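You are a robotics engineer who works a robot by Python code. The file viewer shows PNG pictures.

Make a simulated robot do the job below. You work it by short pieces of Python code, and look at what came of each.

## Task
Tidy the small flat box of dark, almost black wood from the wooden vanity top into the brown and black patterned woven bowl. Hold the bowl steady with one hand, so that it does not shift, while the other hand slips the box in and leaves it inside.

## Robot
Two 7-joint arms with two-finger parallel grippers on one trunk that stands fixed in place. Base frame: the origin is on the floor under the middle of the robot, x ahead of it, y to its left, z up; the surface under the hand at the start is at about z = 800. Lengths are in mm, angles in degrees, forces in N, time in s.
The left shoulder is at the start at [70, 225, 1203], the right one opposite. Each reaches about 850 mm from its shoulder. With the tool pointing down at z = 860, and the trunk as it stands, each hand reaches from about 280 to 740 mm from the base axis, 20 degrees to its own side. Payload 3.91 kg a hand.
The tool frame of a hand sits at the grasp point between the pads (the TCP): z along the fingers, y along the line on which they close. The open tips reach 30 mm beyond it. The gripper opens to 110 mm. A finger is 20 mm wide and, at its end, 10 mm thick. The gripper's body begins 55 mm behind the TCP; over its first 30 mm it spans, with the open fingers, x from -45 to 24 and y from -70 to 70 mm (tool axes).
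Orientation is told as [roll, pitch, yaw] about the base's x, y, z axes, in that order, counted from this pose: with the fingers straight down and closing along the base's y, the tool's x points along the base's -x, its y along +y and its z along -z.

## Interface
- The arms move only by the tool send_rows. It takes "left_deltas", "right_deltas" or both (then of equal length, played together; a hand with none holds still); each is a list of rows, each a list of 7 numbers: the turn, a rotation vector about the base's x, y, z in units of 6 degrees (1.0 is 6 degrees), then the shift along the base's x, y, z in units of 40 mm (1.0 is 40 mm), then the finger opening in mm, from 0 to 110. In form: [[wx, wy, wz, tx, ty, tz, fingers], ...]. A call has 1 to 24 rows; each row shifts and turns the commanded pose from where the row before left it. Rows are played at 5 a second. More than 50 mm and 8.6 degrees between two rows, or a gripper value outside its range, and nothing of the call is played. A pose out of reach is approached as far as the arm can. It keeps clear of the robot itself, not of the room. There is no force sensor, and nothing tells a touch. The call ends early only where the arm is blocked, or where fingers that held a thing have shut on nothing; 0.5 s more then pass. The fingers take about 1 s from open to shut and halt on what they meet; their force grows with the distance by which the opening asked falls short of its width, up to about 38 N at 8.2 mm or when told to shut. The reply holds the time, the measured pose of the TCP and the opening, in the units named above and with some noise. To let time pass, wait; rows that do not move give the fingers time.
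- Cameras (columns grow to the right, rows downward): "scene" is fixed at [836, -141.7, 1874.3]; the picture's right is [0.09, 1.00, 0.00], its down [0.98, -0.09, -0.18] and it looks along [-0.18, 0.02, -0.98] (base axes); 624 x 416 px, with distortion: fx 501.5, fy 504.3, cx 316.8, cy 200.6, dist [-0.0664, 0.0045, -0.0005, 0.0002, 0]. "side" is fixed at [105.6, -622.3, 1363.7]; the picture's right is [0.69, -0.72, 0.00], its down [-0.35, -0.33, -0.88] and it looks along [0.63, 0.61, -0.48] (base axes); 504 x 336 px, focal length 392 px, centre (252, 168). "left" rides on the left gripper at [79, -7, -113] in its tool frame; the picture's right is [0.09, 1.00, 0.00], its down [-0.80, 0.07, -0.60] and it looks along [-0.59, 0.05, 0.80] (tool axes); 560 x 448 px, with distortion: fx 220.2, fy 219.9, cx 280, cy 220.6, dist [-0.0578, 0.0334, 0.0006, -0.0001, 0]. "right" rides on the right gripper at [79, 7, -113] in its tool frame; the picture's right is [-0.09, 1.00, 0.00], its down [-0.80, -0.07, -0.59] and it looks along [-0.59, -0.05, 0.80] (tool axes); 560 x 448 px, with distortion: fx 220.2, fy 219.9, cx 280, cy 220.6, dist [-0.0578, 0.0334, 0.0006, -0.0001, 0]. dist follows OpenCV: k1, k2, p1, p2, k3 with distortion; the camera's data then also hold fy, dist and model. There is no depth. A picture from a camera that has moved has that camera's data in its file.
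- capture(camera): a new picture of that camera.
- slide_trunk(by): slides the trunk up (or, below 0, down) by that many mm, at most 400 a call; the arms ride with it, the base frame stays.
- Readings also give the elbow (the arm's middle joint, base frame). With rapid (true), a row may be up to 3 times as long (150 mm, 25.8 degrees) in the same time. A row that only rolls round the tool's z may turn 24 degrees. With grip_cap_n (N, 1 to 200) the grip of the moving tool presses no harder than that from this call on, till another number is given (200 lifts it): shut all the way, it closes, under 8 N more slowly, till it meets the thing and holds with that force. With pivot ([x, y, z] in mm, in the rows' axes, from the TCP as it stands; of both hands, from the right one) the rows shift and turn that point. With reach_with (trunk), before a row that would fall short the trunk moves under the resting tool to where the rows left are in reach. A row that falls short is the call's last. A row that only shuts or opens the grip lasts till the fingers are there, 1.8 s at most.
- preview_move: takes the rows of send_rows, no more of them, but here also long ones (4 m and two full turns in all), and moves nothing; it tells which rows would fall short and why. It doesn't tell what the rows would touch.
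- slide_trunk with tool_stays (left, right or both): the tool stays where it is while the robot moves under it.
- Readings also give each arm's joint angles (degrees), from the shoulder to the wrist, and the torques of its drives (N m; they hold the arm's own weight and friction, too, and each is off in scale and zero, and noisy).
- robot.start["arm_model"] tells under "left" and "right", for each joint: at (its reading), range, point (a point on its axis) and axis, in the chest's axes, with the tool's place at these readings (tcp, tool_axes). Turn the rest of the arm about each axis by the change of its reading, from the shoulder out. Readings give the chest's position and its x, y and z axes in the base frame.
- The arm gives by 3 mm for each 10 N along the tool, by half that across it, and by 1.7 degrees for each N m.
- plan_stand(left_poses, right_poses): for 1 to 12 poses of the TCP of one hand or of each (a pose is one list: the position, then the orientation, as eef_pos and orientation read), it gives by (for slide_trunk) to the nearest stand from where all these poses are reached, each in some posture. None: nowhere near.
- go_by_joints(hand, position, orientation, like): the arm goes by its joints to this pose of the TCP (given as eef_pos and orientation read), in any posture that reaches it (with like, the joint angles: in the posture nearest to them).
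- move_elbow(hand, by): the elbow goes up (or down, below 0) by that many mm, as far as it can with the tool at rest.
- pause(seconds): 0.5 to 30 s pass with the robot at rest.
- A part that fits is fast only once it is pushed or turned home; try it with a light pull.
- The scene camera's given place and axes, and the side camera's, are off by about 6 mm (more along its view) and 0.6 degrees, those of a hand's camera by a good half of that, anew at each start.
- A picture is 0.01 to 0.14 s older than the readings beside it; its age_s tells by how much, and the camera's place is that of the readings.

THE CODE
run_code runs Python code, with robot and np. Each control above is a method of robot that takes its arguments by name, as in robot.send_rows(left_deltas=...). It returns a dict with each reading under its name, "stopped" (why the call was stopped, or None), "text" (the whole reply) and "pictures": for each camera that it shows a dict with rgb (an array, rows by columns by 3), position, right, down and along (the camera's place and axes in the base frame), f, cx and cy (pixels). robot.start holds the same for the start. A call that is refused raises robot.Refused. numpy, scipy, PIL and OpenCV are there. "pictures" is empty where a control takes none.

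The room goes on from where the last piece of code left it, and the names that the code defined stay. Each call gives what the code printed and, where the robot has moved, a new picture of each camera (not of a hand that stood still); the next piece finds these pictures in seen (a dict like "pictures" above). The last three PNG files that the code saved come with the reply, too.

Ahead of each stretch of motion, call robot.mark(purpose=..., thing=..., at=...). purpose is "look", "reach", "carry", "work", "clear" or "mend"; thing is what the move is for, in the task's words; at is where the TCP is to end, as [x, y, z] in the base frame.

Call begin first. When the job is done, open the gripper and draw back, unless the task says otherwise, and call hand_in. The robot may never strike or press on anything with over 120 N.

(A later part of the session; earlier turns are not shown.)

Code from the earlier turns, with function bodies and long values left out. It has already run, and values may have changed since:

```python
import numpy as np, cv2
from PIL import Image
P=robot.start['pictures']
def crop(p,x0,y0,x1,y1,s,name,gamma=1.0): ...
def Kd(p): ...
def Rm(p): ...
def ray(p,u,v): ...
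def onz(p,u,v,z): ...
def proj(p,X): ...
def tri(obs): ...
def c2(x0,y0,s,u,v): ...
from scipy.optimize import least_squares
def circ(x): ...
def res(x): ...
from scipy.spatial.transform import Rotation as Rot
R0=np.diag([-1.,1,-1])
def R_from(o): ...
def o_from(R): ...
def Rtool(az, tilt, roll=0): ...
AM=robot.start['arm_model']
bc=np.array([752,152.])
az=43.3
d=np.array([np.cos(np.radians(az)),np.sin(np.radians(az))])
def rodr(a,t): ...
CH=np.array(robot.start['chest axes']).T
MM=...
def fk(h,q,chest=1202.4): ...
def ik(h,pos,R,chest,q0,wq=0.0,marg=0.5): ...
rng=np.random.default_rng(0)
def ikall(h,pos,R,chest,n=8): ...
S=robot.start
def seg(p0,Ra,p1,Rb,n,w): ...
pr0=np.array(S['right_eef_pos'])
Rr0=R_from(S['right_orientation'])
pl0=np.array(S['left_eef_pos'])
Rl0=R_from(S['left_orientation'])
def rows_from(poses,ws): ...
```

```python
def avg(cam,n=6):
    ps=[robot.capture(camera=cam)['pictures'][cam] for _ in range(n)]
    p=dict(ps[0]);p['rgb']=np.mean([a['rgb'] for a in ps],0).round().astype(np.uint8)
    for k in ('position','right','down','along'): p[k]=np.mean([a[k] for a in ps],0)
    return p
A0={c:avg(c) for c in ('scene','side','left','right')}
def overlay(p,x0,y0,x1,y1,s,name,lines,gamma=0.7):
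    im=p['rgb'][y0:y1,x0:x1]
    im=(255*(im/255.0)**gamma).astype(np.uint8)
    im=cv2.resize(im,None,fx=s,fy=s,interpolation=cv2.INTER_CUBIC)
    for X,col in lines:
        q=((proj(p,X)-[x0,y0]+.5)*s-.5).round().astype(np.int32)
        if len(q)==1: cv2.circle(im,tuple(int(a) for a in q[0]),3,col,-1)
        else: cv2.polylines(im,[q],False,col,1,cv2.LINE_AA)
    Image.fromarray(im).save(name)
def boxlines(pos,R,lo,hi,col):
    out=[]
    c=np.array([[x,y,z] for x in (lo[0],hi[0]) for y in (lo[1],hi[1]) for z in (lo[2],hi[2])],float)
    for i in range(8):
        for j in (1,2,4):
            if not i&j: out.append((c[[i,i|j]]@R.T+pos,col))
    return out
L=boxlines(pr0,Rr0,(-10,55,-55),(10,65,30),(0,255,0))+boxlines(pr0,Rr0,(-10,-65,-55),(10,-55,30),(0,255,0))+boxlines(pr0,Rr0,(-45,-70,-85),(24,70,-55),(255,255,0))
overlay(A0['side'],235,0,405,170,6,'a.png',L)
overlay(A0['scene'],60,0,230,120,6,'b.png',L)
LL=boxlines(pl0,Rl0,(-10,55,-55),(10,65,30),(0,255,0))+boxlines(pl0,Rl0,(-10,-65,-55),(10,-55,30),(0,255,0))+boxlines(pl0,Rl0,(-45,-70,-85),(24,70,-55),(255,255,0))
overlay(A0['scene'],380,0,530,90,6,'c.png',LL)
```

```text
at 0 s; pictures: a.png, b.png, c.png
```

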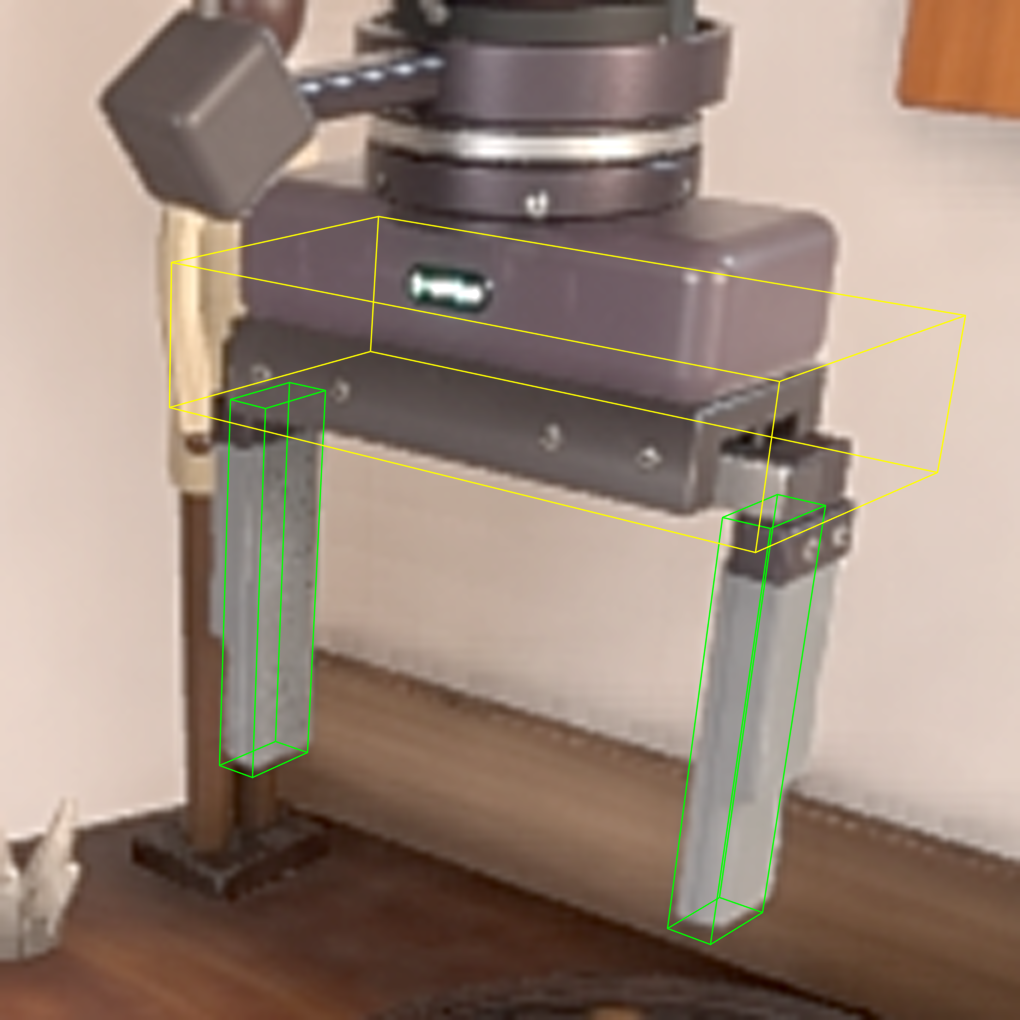

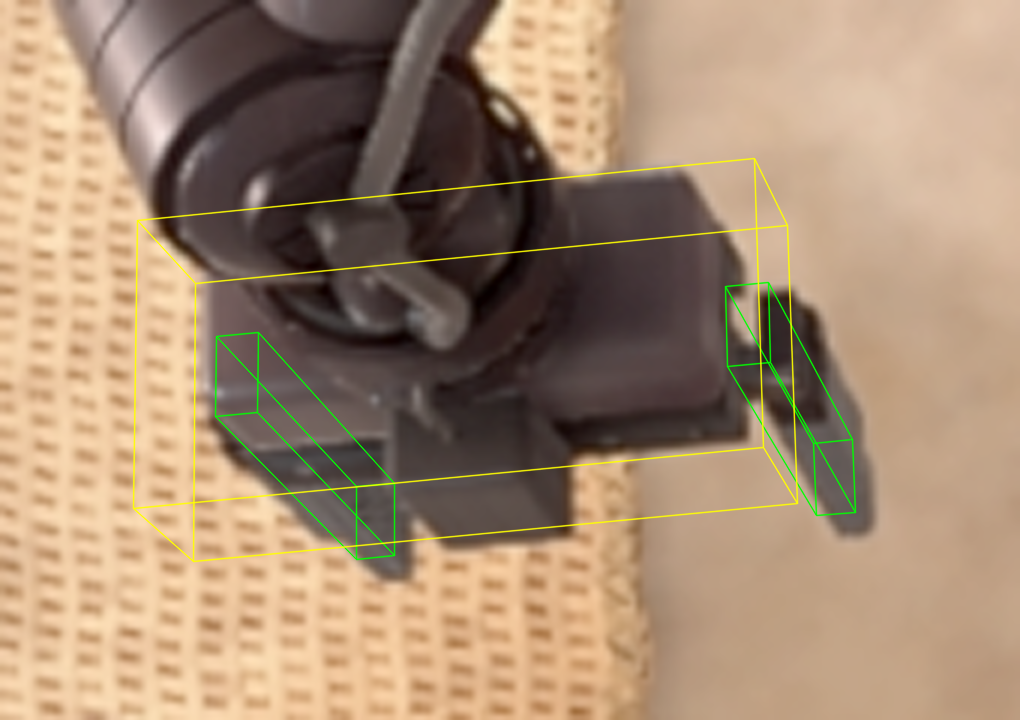

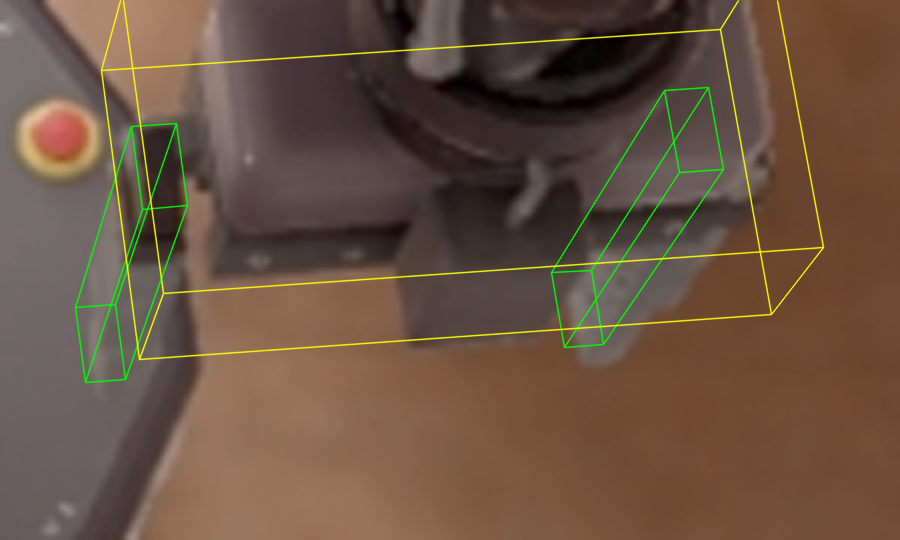

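```python
sil=[c2(265,145,6,*q) for q in [(76,335),(100,400),(130,470),(170,545),(220,600),(300,657),(400,697),(540,715),(660,698),(760,652),(865,585)]]
# min radius of each silhouette ray at heights z -> profile envelope
cx,cy=755,-279
zs=np.arange(810,920,10)
for q in sil:
    print(np.round(q,0),np.array([np.hypot(*(onz(P['side'],*q,z)[:2]-[cx,cy])) for z in zs]).round(0))
# sink rim: scene outline at various z drawn in the side and right pictures
sk=[c2(0,120,3,*q) for q in [(0,205),(120,180),(240,170),(310,176),(365,195),(420,240),(470,320),(500,420),(513,550),(507,680),(485,770)]]
cols=[(255,0,0),(0,255,0),(0,128,255)]
L=[(np.array([onz(P['scene'],*q,z) for q in sk]),c) for z,c in zip((940,970,1000),cols)]
L+=[(circ([754,-279,914,149]),(255,255,0))]
overlay(A0['side'],265,130,504,336,4,'a.png',L)
overlay(A0['right'],0,140,400,300,3,'b.png',L)
print(L[1][0])
```

```text
[277. 200.] [189. 179. 171. 164. 157. 152. 149. 147. 146. 147. 150.]
[281. 211.] [153. 147. 143. 139. 137. 136. 137. 140. 143. 148. 154.]
[286. 223.] [126. 124. 124. 125. 128. 132. 137. 143. 151. 159. 167.]
[293. 235.] [110. 114. 118. 124. 131. 139. 147. 156. 166. 176. 186.]
[301. 245.] [103. 110. 118. 127. 136. 146. 156. 166. 176. 187. 198.]
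[315. 254.] [101. 111. 121. 132. 143. 153. 164. 176. 187. 198. 209.]
[331. 261.] [101. 112. 123. 135. 146. 158. 169. 181. 192. 203. 215.]
[355. 264.] [102. 113. 124. 135. 146. 157. 168. 179. 191. 202. 213.]
[375. 261.] [106. 114. 123. 132. 142. 151. 162. 172. 183. 193. 204.]
[391. 253.] [115. 119. 124. 129. 136. 143. 152. 160. 169. 179. 189.]
[409. 242.] [145. 143. 141. 141. 143. 145. 149. 154. 160. 167. 174.]
[[ 597.  -723.6  970. ]
 [ 587.9 -644.8  970. ]
 [ 588.5 -567.1  970. ]
 [ 596.4 -522.3  970. ]
 [ 611.5 -487.6  970. ]
 [ 642.8 -453.6  970. ]
 [ 694.9 -424.   970. ]
 [ 756.9 -407.7  970. ]
 [ 834.2 -403.   970. ]
 [ 908.8 -409.9  970. ]
 [ 958.8 -425.3  970. ]]
at 0 s; pictures: a.png, b.png
```

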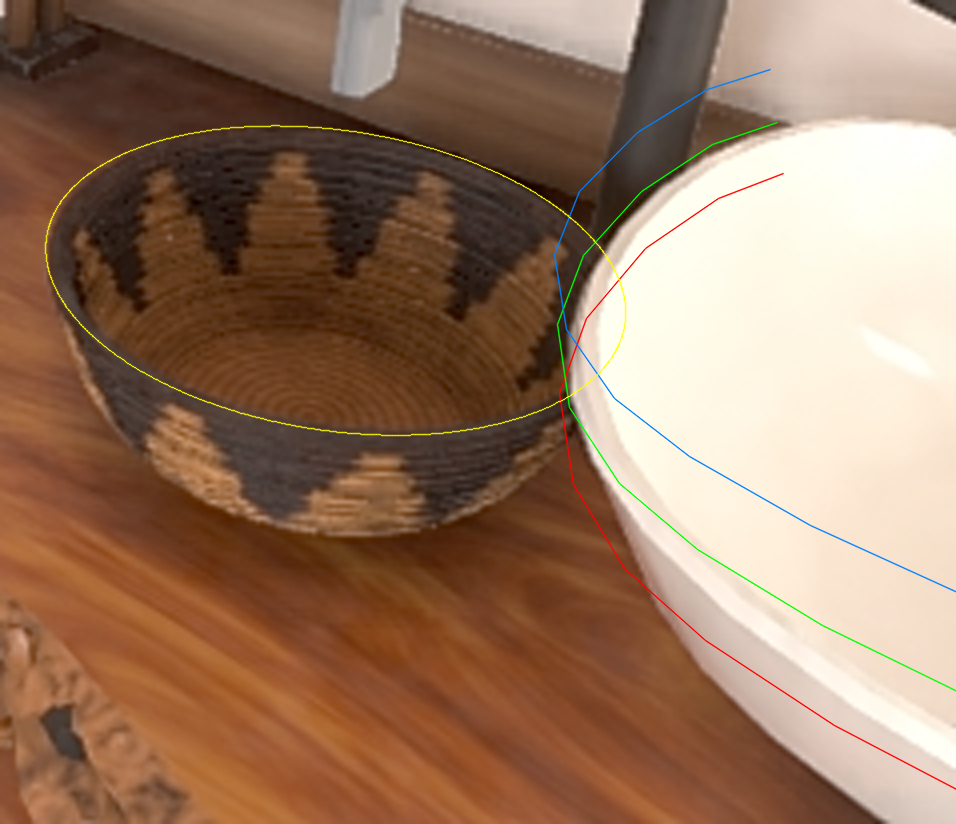

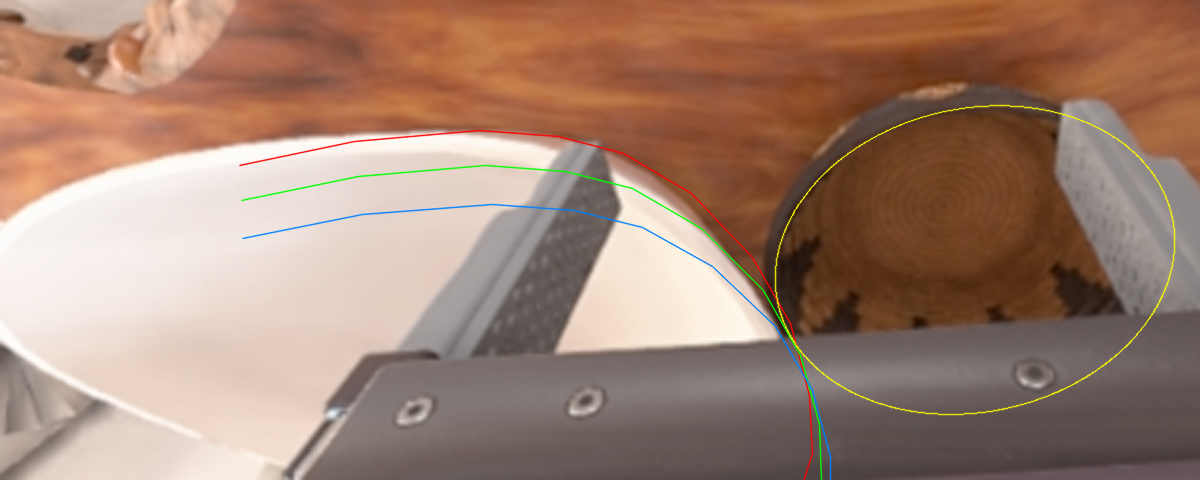

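```python
BC=np.array([754.,-279])
def rimpose(phi,a,lam,sgn,r=143,z=912):
    ph,a,lam=np.radians([phi,a,lam]);er=np.array([np.cos(ph),np.sin(ph),0]);ez=np.array([0,0,1.]);t=np.array([-np.sin(ph),np.cos(ph),0])
    n=np.cos(a)*er-np.sin(a)*ez;u=np.sin(a)*er+np.cos(a)*ez
    zt=-(np.cos(lam)*u+np.sin(lam)*t);y=sgn*n;x=np.cross(y,zt)
    c=np.array([*BC,z])+r*er-8*u   # centre of the contact
    return c-15*zt,np.c_[x,y,zt]
for phi in (105,115,125,135):
  for a,lam in ((20,25),(20,35),(20,45),(25,25),(25,35),(25,45),(30,30)):
    pos,R=rimpose(phi,a,lam,1)
    w=pos-190*R[:,2];v=w-[70,225,1020]
    r=robot.preview_move(left_deltas=rows_from([(pl0,Rl0),(pos+[0,0,180],R)],[40]))
    print(phi,a,lam,w,round(np.linalg.norm(v)),round(np.degrees(np.arctan2(v[1],v[0]))),R[:,0],r['text'][30:200])
```

```text
105 20 25 [ 617.6 -104.6 1079.1] 642 -31 [-0.8 -0.4 -0.4] w 1 (row 1: the arm would meet the robot's body; short by 53.0 mm and 6.0 degrees; the last pose is in reach with the trunk moved by 100.0 mm; with reach_with the robot l
105 20 35 [ 589.3 -118.5 1062.3] 624 -33 [-0.7 -0.4 -0.5] w 1 (row 1: the arm would meet the robot's body; short by 17.0 mm and 2.0 degrees; another posture of the arm reaches the last pose; with reach_with the robot looks for a
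105 20 45 [ 564.8 -133.1 1040.7] 611 -36 [-0.6 -0.4 -0.7] 
105 25 25 [ 613.9  -90.7 1073.1] 631 -30 [-0.8 -0.4 -0.4] w 1 (row 1: the arm would meet the robot's body; short by 11.0 mm and 1.0 degrees; another posture of the arm reaches the last pose; with reach_with the robot looks for a
105 25 35 [ 585.9 -106.  1056.9] 614 -33 [-0.7 -0.4 -0.5] 
105 25 45 [ 562.  -122.5 1036.1] 603 -35 [-0.6 -0.5 -0.6] 
105 30 30 [ 596.   -85.5 1058.8] 612 -31 [-0.8 -0.5 -0.4] 
115 20 25 [ 589.3 -130.9 1079.1] 632 -34 [-0.8 -0.5 -0.4] w 1 (row 1: the arm would meet the robot's body; short by 53.0 mm and 7.0 degrees; no clear posture reaches the last pose from here; it does with the tool turned by [-11.
115 20 35 [ 563.9 -149.5 1062.3] 621 -37 [-0.7 -0.5 -0.5] w 1 (row 1: the arm would meet the robot's body; short by 36.0 mm and 6.0 degrees; the last pose is in reach with the trunk moved by 50.0 mm; with reach_with the robot lo
115 20 45 [ 542.4 -168.2 1040.7] 615 -40 [-0.5 -0.5 -0.7] w 1 (row 1: the arm would meet the robot's body; short by 26.0 mm and 5.0 degrees; another posture of the arm reaches the last pose; with reach_with the robot looks for a
115 25 25 [ 583.3 -117.9 1073.1] 620 -34 [-0.7 -0.5 -0.4] w 1 (row 1: the arm would meet the robot's body; short by 14.0 mm and 2.0 degrees; the last pose is in reach with the trunk moved by 50.0 mm; with reach_with the robot lo
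115 25 35 [ 558.4 -137.8 1056.9] 610 -37 [-0.6 -0.6 -0.5] 
115 25 45 [ 537.7 -158.2 1036.1] 605 -39 [-0.5 -0.6 -0.6] w 1 (row 1: joint 5, 7 at its end (1 is at the shoulder); short by 123.0 mm and 25.0 degrees; another posture of the arm reaches the last pose; with reach_with the robot 
115 30 30 [ 564.8 -115.9 1058.8] 602 -35 [-0.7 -0.6 -0.4] 
125 20 25 [ 566.1 -161.7 1079.1] 632 -38 [-0.7 -0.6 -0.4] w 1 (row 1: the arm would meet the robot's body; short by 68.0 mm and 11.0 degrees; no clear posture reaches the last pose from here; it does with the tool turned by [-10
125 20 35 [ 544.3 -184.5 1062.3] 628 -41 [-0.6 -0.6 -0.5] w 1 (row 1: joint 5, 7 at its end (1 is at the shoulder); short by 151.0 mm and 28.0 degrees; no clear posture reaches the last pose from here; it does with the tool turn
125 20 45 [ 526.4 -206.6 1040.7] 628 -43 [-0.4 -0.6 -0.7] w 1 (row 1: joint 5, 7 at its end (1 is at the shoulder); short by 176.0 mm and 37.0 degrees; no clear posture reaches the last pose from here; it does with the tool turn
125 25 25 [ 557.9 -150.  1073.1] 618 -38 [-0.6 -0.7 -0.4] w 1 (row 1: joint 5, 7 at its end (1 is at the shoulder); short by 129.0 mm and 23.0 degrees; the last pose is in reach with the trunk moved by 100.0 mm; with reach_with 
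125 25 35 [ 536.9 -173.9 1056.9] 615 -41 [-0.5 -0.7 -0.5] w 1 (row 1: joint 5, 7 at its end (1 is at the shoulder); short by 162.0 mm and 33.0 degrees; the last pose is in reach with the trunk moved by 100.0 mm; with reach_with 
125 25 45 [ 520.  -197.6 1036.1] 618 -43 [-0.4 -0.7 -0.6] w 1 (row 1: joint 5, 7 at its end (1 is at the shoulder); short by 184.0 mm and 40.0 degrees; no clear posture reaches the last pose from here; it does with the tool turn
125 30 30 [ 539.4 -151.2 1058.8] 603 -39 [-0.6 -0.7 -0.4] w 1 (row 1: joint 5, 7 at its end (1 is at the shoulder); short by 160.0 mm and 31.0 degrees; another posture of the arm reaches the last pose; with reach_with the robot 
135 20 25 [ 548.6 -196.1 1079.1] 640 -41 [-0.5 -0.7 -0.4] w 1 (row 1: joint 5, 7 at its end (1 is at the shoulder); short by 174.0 mm and 33.0 degrees; no clear posture reaches the last pose from here; it does with the tool turn
135 20 35 [ 531.1 -222.4 1062.3] 644 -44 [-0.4 -0.7 -0.5] w 1 (row 1: joint 5, 7 at its end (1 is at the shoulder); short by 190.0 mm and 40.0 degrees; no clear posture reaches the last pose from here; it does with the tool turn
135 20 45 [ 517.3 -247.3 1040.7] 651 -47 [-0.3 -0.7 -0.7] w 1 (row 1: joint 5, 7 at its end (1 is at the shoulder); short by 204.0 mm and 46.0 degrees; no clear posture reaches the last pose from here; it does with the tool turn
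135 25 25 [ 538.5 -186.  1073.1] 625 -41 [-0.5 -0.8 -0.4] w 1 (row 1: joint 5, 7 at its end (1 is at the shoulder); short by 182.0 mm and 36.0 degrees; no clear posture reaches the last pose from here; it does with the tool turn
135 25 35 [ 521.9 -213.2 1056.9] 631 -44 [-0.4 -0.8 -0.5] w 1 (row 1: joint 5, 7 at its end (1 is at the shoulder); short by 197.0 mm and 43.0 degrees; no clear posture reaches the last pose from here; it does with the tool turn
135 25 45 [ 509.5 -239.5 1036.1] 640 -47 [-0.3 -0.7 -0.6] w 1 (row 1: joint 5, 7 at its end (1 is at the shoulder); short by 207.0 mm and 50.0 degrees; no clear posture reaches the last pose from here; it does with the tool turn
135 30 30 [ 520.5 -190.4 1058.8] 614 -43 [-0.4 -0.8 -0.4] w 1 (row 1: joint 5, 7 at its end (1 is at the shoulder); short by 198.0 mm and 43.0 degrees; no clear posture reaches the last pose from here; it does with the tool turn
at 0 s; pictures: scene, side
```

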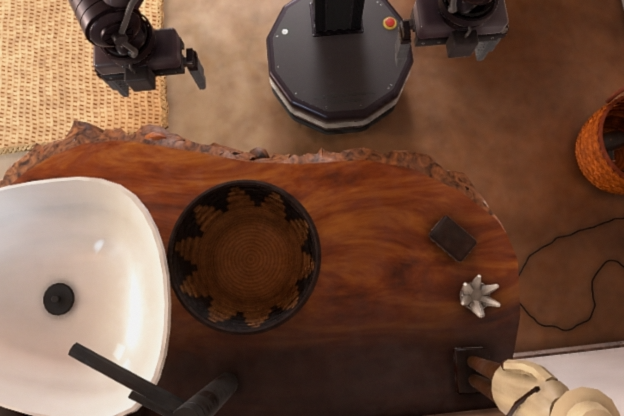

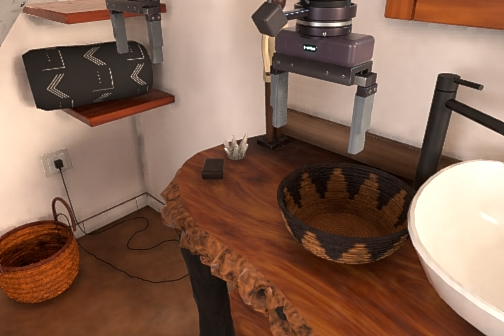

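```python
DZ=190
Rg=Rtool(az,40,180); pg=np.array([*(bc-28*d),833.]); ppre=pg-75*Rg[:,2]
print(pg,ppre,o_from(Rg))
q0=np.array(S['right_joint angles'])
for j3 in (-140,-120,-100,-80,-60):
    qs=np.array([95,0,j3,55,-25,15,-190-j3],float)
    q,e=ik('right',ppre+[0,0,DZ],Rg,1202.4,qs,wq=np.array([0,0,1,0,0,0,0.]))
    path=[fk('right',q0+(q-q0)*s)[0] for s in np.linspace(0,1,21)]
    T=np.array([p[-1] for p in path]);u=(T[-1]-T[0]);Ln=np.linalg.norm(u);u/=Ln
    s=np.clip((T-T[0])@u,0,Ln);dev=np.linalg.norm(T-T[0]-np.outer(s,u),axis=1)
    print(j3,q,round(e,2),'dev',dev.max().round(),T[10],'elbow',path[10][3],path[-1][3])
# left waiting poses
pr,Rrim=rimpose(103,22,42,1)
for pw,fr in (([520,260,1216],0),([560,260,1216],0.5),([560,250,1200],1.0),([600,260,1216],1.0)):
    Rw=Rot.from_rotvec(fr*Rot.from_matrix(Rrim@Rl0.T).as_rotvec()).as_matrix()@Rl0
    r=robot.preview_move(left_deltas=rows_from([(pl0,Rl0),(np.array(pw),Rw),(pr-60*Rrim[:,2]+[0,0,DZ],Rrim),(pr+[0,0,DZ],Rrim)],[40]*3))
    print(pw,fr,r['text'], ik('left',np.array(pw),Rw,1202.4,np.array(S['left_joint angles']),wq=0.02))
print(onz(P['side'],160,95,950),tri([(P['side'],174,96),(P['left'],453,283)]),tri([(P['side'],88,118),(P['left'],527,201)]))
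```

```text
[731.6 132.8 833. ] [696.5  99.7 890.5] [   0.    40.  -136.7]
-140 [ 121.3   -5.9 -140.    60.5  -15.6   25.9  -38.2] 0.01 dev 280.0 [ 565.9 -384.5  908.1] elbow [ 165.1 -501.5 1132. ] [ 332.5 -181.2 1343.8]
-120 [ 112.9   -0.4 -120.    56.9  -35.6   19.6  -58. ] 0.01 dev 276.0 [ 547.6 -431.5  924. ] elbow [ 151.  -507.5 1138.3] [ 350.8 -205.4 1310.1]
-100 [ 103.6    1.6 -100.    52.   -50.7    9.   -74.9] 0.01 dev 281.0 [ 534.5 -471.5  933.3] elbow [ 142.5 -510.  1139.4] [ 363.4 -213.8 1270.2]
-80 [ 94.8   1.1 -80.   47.5 -60.6  -4.9 -89.2] 0.01 dev 289.0 [ 528.2 -505.3  941.1] elbow [ 138.  -510.4 1136.4] [ 369.6 -211.1 1231.5]
-60 [  86.8   -1.2  -60.    44.2  -66.4  -21.1 -101.7] 0.01 dev 299.0 [ 527.8 -535.   949.4] elbow [ 135.6 -509.4 1130.1] [ 370.3 -201.3 1195.9]
[520, 260, 1216] 0 every row is in reach (array([ 150.9,   20.3, -146.5,   77.5,  -83.5,   58.3,  121. ]), np.float64(1.3801747084803606))
[560, 260, 1216] 0.5 every row is in reach (array([ 151.7,   40.6, -133. ,   91.6,  -69.1,   32.4,  147.8]), np.float64(0.013959127495363401))
[560, 250, 1200] 1.0 every row is in reach (array([ 153.5,   58. , -130.6,  114.2,  -57.4,    2.6,  167. ]), np.float64(0.018123124811853235))
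[600, 260, 1216] 1.0 every row is in reach (array([ 150.2,   52.9, -130.6,  104. ,  -54.5,    6.1,  163.3]), np.float64(0.017233888110049538))
[802.4 465.9 950. ] (array([1075. ,  795.7,  800.5]), [array([-1.8,  1.1]), array([-1.3,  2. ])]) (array([673.5, 757.8, 825.9]), [array([0.9, 0. ]), array([ 1.4, -0.7])])
at 0 s; pictures: scene, side
```

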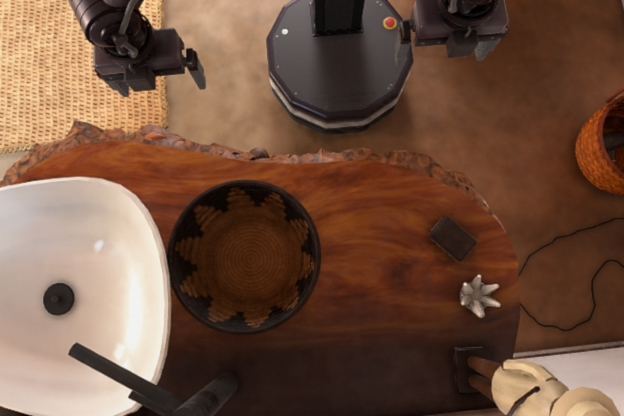

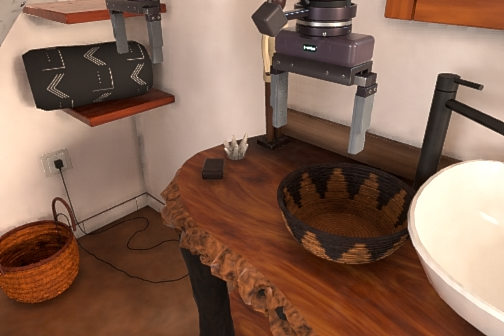

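```python
def slerp(Ra,Rb,s): return Rot.from_rotvec(s*Rot.from_matrix(Rb@Ra.T).as_rotvec()).as_matrix()@Ra
def ease(n):
    t=np.linspace(0,1,n+1); return 0.35*t+0.65*(3*t**2-2*t**3)
def line(pa,Ra,pb,Rb,n): return [(np.array(pa)+(np.array(pb)-pa)*s,slerp(Ra,Rb,s)) for s in ease(n)]
def pose(r,h): return np.array(r[h+'_eef_pos'],float),R_from(r[h+'_orientation'])
pw=np.array([550,270,1216.]);Rw=slerp(Rl0,Rrim,0.5)
rows=rows_from(line(pl0,Rl0,pw,Rw,7),[44]*7)
pv=robot.preview_move(left_deltas=rows);print(pv['text'])
if 'every row' in pv['text']:
    robot.mark(purpose='reach',thing="woven bowl's rim (ready place, out of the right arm's way)",at=pw.tolist())
    S=robot.send_rows(left_deltas=rows);print(S['text'])
```

```text
every row is in reach
time_s: 2.5
left_eef_pos: [548.8, 271.9, 1217.4]
left_orientation: [-10.4, -21.0, 12.2]
left_width: 44.3
left_joint angles: [153.6, 44.3, -132.2, 94.5, -71.8, 31.0, 146.5]
left_joint torques: [12.31, -5.08, 7.69, -6.24, 0.44, -0.2, -0.02]
left_elbow: [181.3, 424.8, 1402.7]
right_eef_pos: [499.5, -354.7, 1180.6]
right_orientation: [0.3, -0.1, 0.0]
right_width: 110.2
right_joint angles: [-25.8, 146.2, 28.0, 83.4, -83.9, 49.5, 113.6]
right_joint torques: [13.55, 6.3, 3.72, -4.19, 0.05, -0.03, -0.03]
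right_elbow: [196.3, -382.9, 1423.4]
left joints allow a turn about the tool's z of: [320.0, -30.0]
trunk travel left (down, up): [-698.0, 242.0]
chest position: [4.6, -0.3, 1203.9]
chest axes: [[1.0, 0.0, -0.0039], [0.0, 1.0, 0.0], [0.0039, 0.0, 1.0]]
at 2 s; pictures: scene, left, side
```

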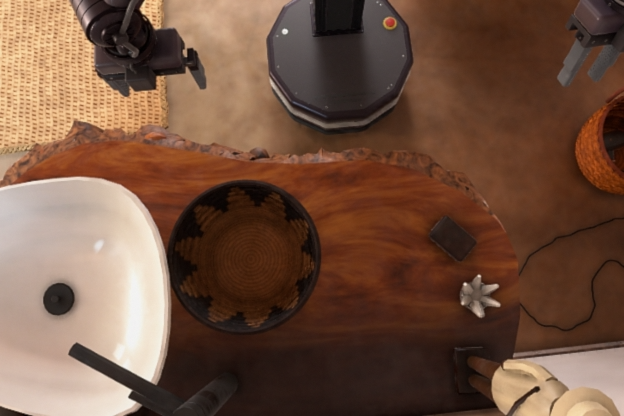

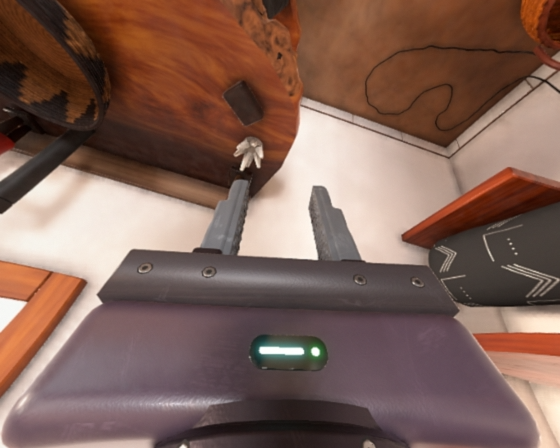

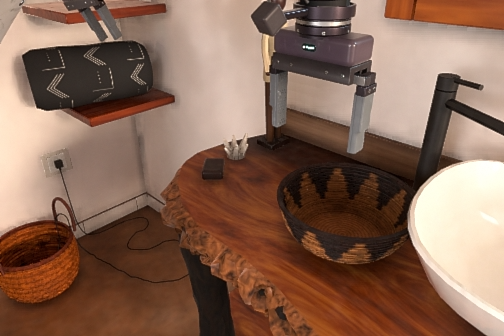

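```python
A1={'left':avg('left')}
robot.mark(purpose='reach',thing='small flat box of dark wood',at=(ppre+[0,0,DZ]).tolist())
try:
    S=robot.go_by_joints(hand='right',position=(ppre+[0,0,DZ]).tolist(),orientation=o_from(Rg).tolist(),like=[108,1,-110,54,-43,15,-66])
    print(S['text'])
except robot.Refused as e: print('refused',e)
```

```text
time_s: 9.1
left_eef_pos: [549.4, 273.1, 1216.4]
left_orientation: [-10.5, -21.1, 12.2]
left_width: 44.3
left_joint angles: [153.7, 44.2, -132.1, 94.4, -72.0, 31.1, 146.5]
left_joint torques: [12.32, -4.66, 7.52, -6.33, 0.49, -0.18, 0.01]
left_elbow: [181.3, 424.8, 1402.7]
right_eef_pos: [697.0, 100.0, 1079.5]
right_orientation: [0.0, 39.8, -136.8]
right_width: 110.2
right_joint angles: [108.3, 2.2, -108.4, 56.3, -45.0, 13.3, -67.2]
right_joint torques: [20.64, 2.64, 6.0, -1.68, 1.24, -0.26, -0.04]
right_elbow: [358.4, -217.3, 1290.6]
trunk travel left (down, up): [-698.0, 242.0]
chest position: [5.3, 1.1, 1201.7]
chest axes: [[1.0, 0.0, -0.0047], [0.0, 1.0, -0.0014], [0.0047, 0.0014, 1.0]]
at 9 s; pictures: scene, right, side
```

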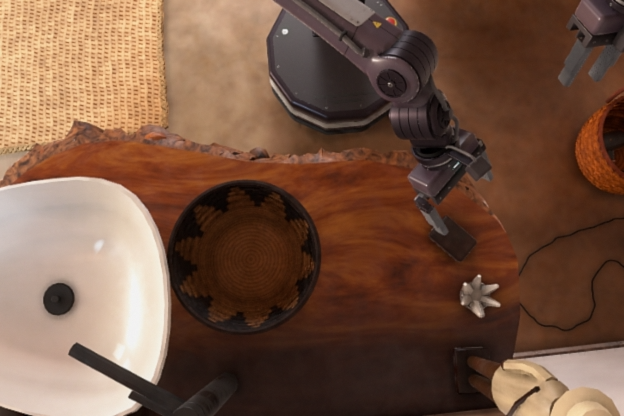

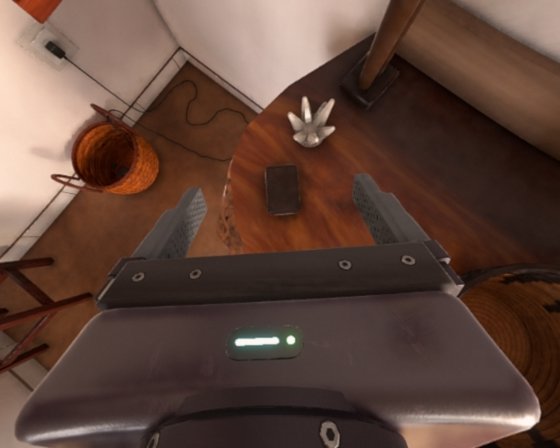

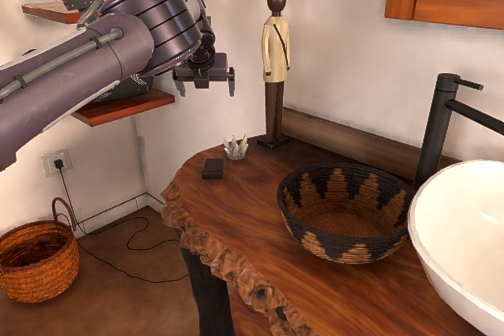

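```python
A2={'right':avg('right')}
pc,Rc=pose(S,'right')
up=np.array([0,0,DZ])
Rb=Rtool(25,38,180);pb=np.array([752,-281,842.])
ps=[(pc,Rc),(pg+up,Rg),(pg+up+[-25,-25,70],Rg),(np.array([690,-50,990])+up,slerp(Rg,Rb,.5)),(np.array([700,-310,990])+up,Rb),(pb+up,Rb)]
print(robot.preview_move(right_deltas=rows_from(ps,[80]*5))['text'])
BX=np.array([[702.8,145,823],[764.6,202.6,823],[801.4,161.4,823],[742.3,105.2,823],[702.8,145,823]])
overlay(A2['right'],240,140,330,240,10,'a.png',[(BX,(0,255,0))])
```

```text
every row is in reach
at 9 s; pictures: scene, side, a.png
```

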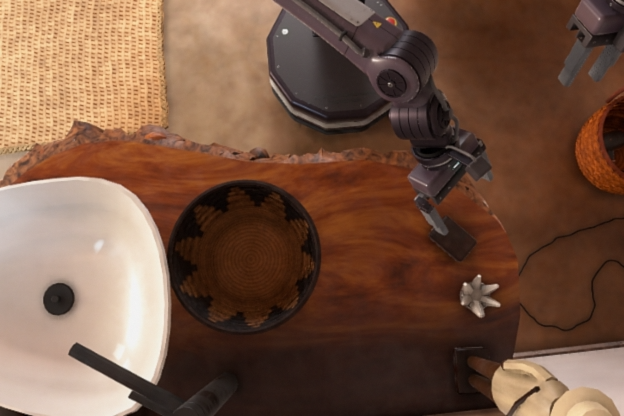

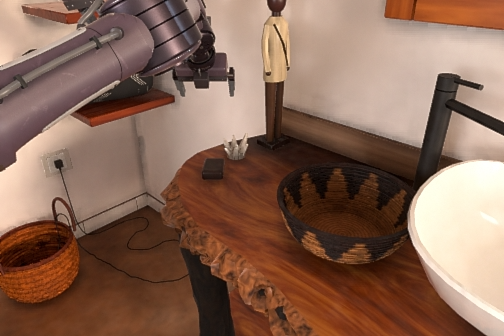

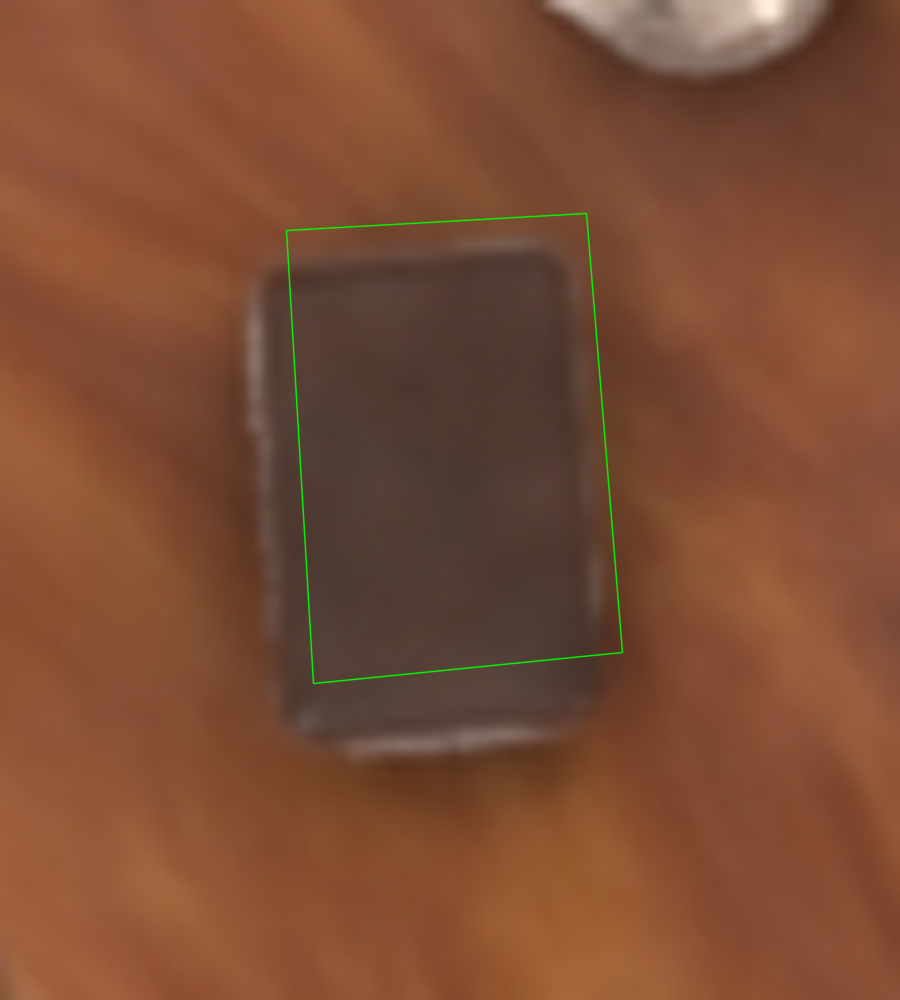

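```python
robot.mark(purpose='reach',thing='small flat box of dark wood',at=ppre.tolist())
S=robot.slide_trunk(by=-DZ);print(S['text'])
A3={c:avg(c) for c in ('right','left','side','scene')}
pc,Rc=pose(S,'right')
def fing(p,R,w,col=(0,255,255)): return boxlines(p,R,(-10,w/2,-40),(10,w/2+10,30),col)+boxlines(p,R,(-10,-w/2-10,-40),(10,-w/2,30),col)
L=[(BX,(0,255,0))]+fing(pc,Rc,110)
overlay(A3['right'],150,70,430,270,4,'a.png',L)
overlay(A3['side'],160,110,270,200,9,'b.png',L)
overlay(A3['scene'],380,170,520,290,7,'c.png',L)
```

```text
time_s: 12.0
left_eef_pos: [550.2, 273.0, 1028.3]
left_orientation: [-10.5, -21.1, 12.2]
left_width: 44.3
left_joint angles: [152.9, 44.5, -130.9, 94.0, -72.9, 30.7, 146.1]
left_joint torques: [11.44, -4.76, 7.05, -6.09, 0.51, -0.17, 0.05]
left_elbow: [183.0, 424.3, 1207.7]
right_eef_pos: [696.1, 98.7, 891.9]
right_orientation: [0.0, 39.9, -136.8]
right_width: 110.2
right_joint angles: [108.5, 2.1, -108.9, 56.3, -44.7, 13.7, -66.9]
right_joint torques: [19.72, 1.93, 5.35, -2.74, 1.44, -0.21, 0.02]
right_elbow: [357.2, -217.2, 1100.3]
trunk travel left (down, up): [-508.0, 432.0]
chest position: [4.7, 0.5, 1012.5]
chest axes: [[1.0, 0.0, -0.0044], [0.0, 1.0, -0.0014], [0.0044, 0.0014, 1.0]]
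at 12 s; pictures: scene, right, left, side, a.png, b.png, c.png
```

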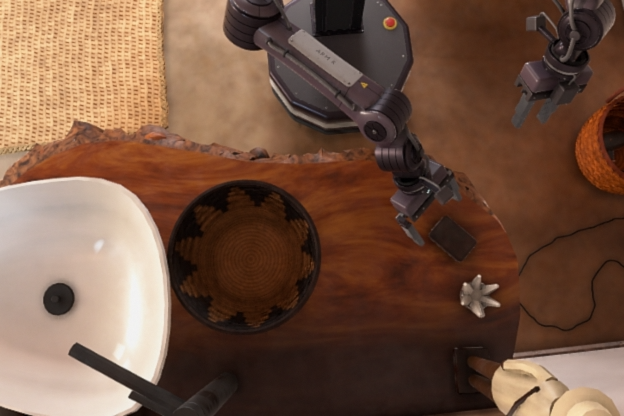

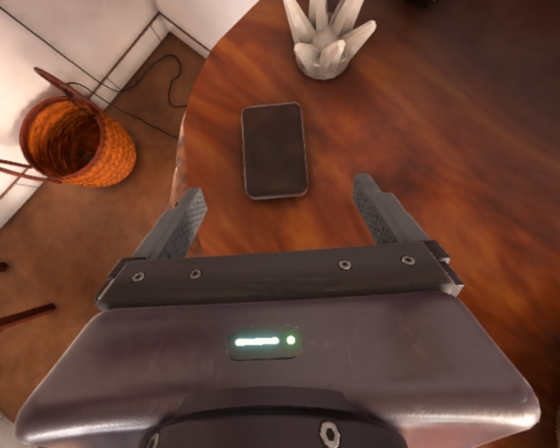

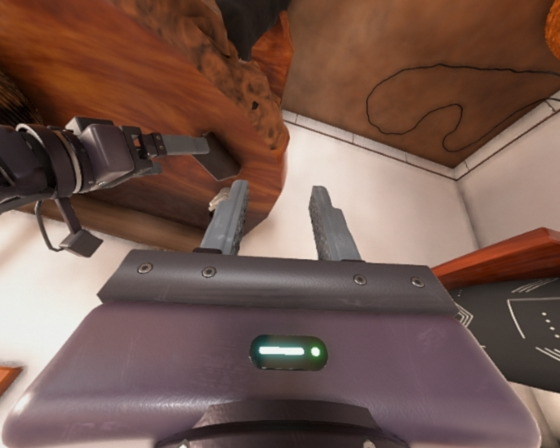

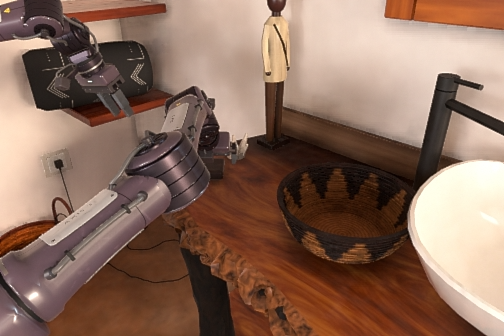

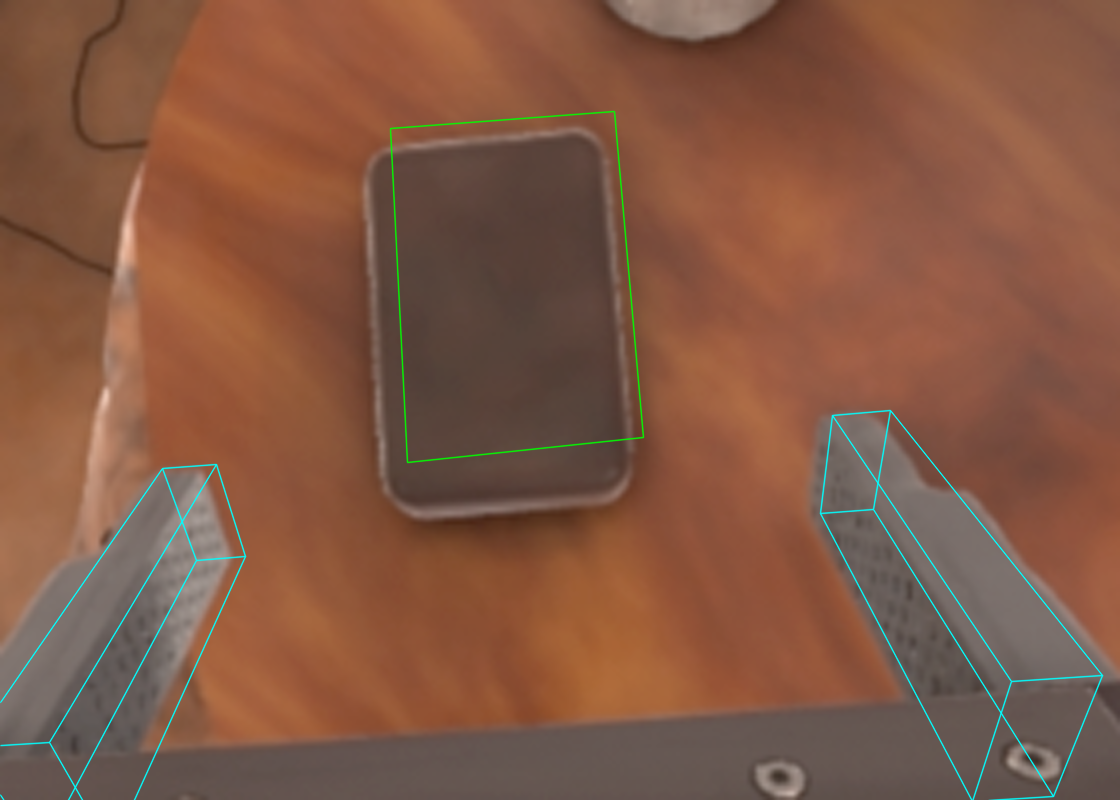

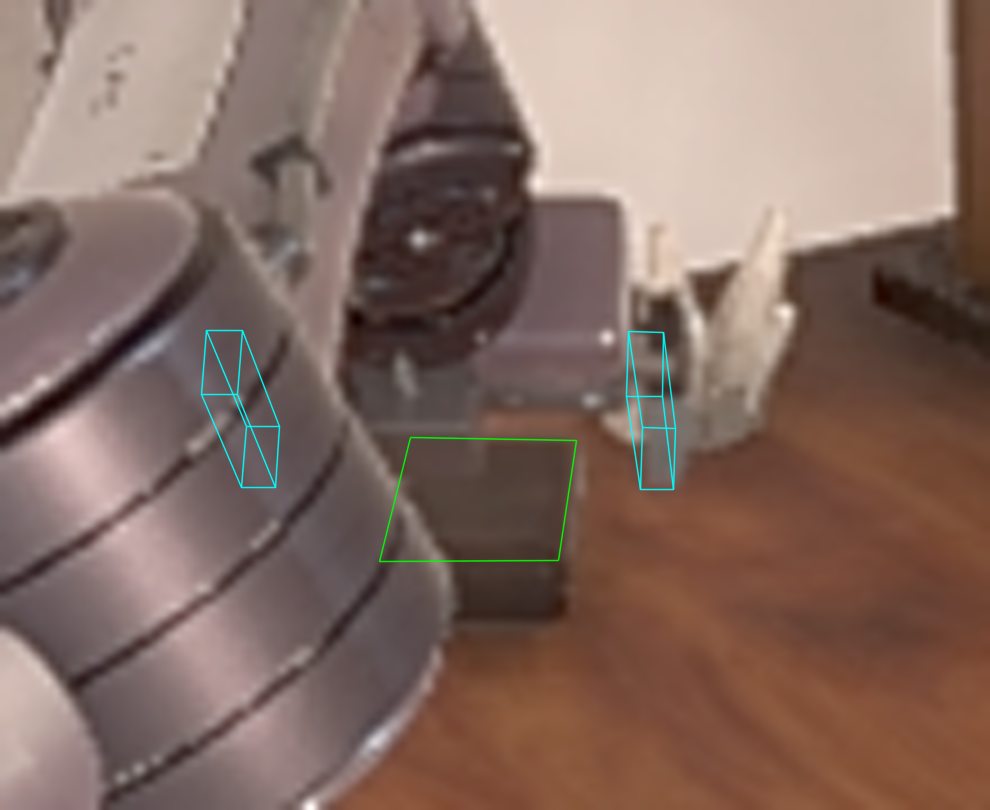

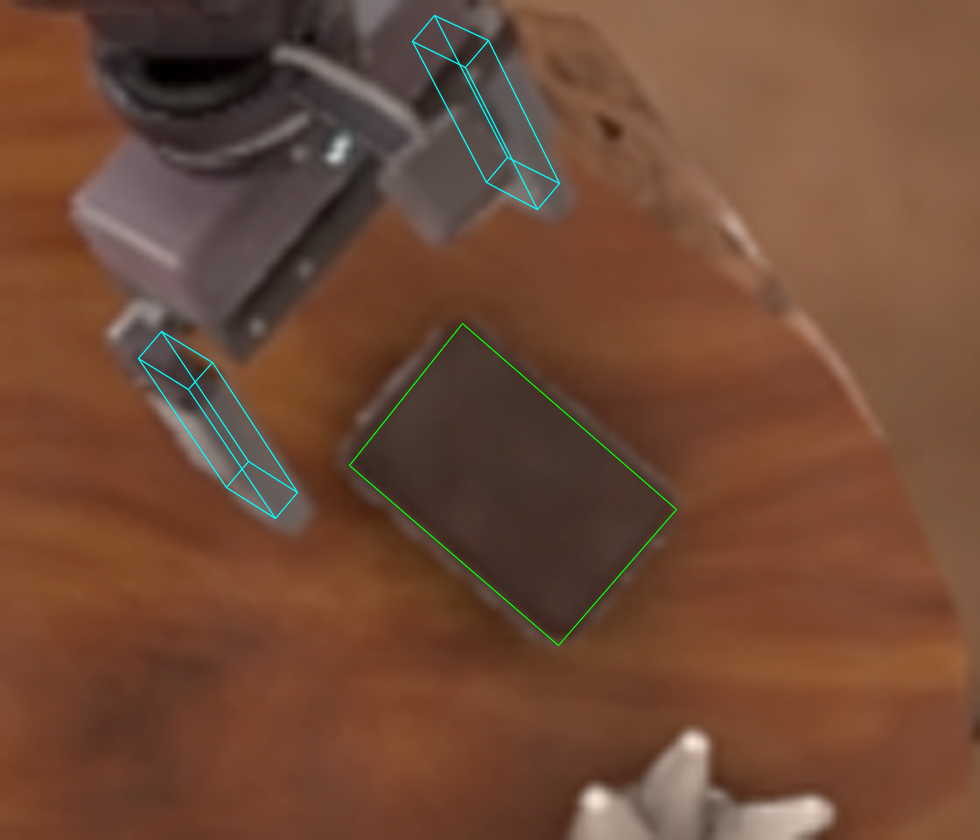

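```python
views={'scene':('scene',A0['scene']),'side':('side',A0['side']),'l0':('left',A0['left']),'r0':('right',A0['right']),'l1':('left',A1['left']),'r2':('right',A2['right']),'r3':('right',A3['right'])}
xs=np.arange(480,1000,1.);ys=np.arange(-620,320,1.)
XX,YY=np.meshgrid(xs,ys,indexing='ij')
def rect(p,z=800):
    X=np.c_[XX.ravel(),YY.ravel(),np.full(XX.size,z)]
    c=(X-p['position'])@Rm(p).T
    q=proj(p,X).astype(np.float32);q[(c[:,2]<=0)|(np.hypot(c[:,0],c[:,1])>1.7*c[:,2])]=-10
    q=q.reshape(*XX.shape,2)
    return cv2.remap(p['rgb'],q[...,0],q[...,1],cv2.INTER_CUBIC)
RC={k:rect(v[1]) for k,v in views.items()}
im=np.vstack([np.hstack([RC['scene'],RC['side']]),np.hstack([RC['l0'],RC['r0']]),np.hstack([RC['r2'],RC['r3']])])
Image.fromarray((255*(im/255)**.7).astype(np.uint8)).save('a.png')
```

```text
at 12 s; pictures: a.png
```

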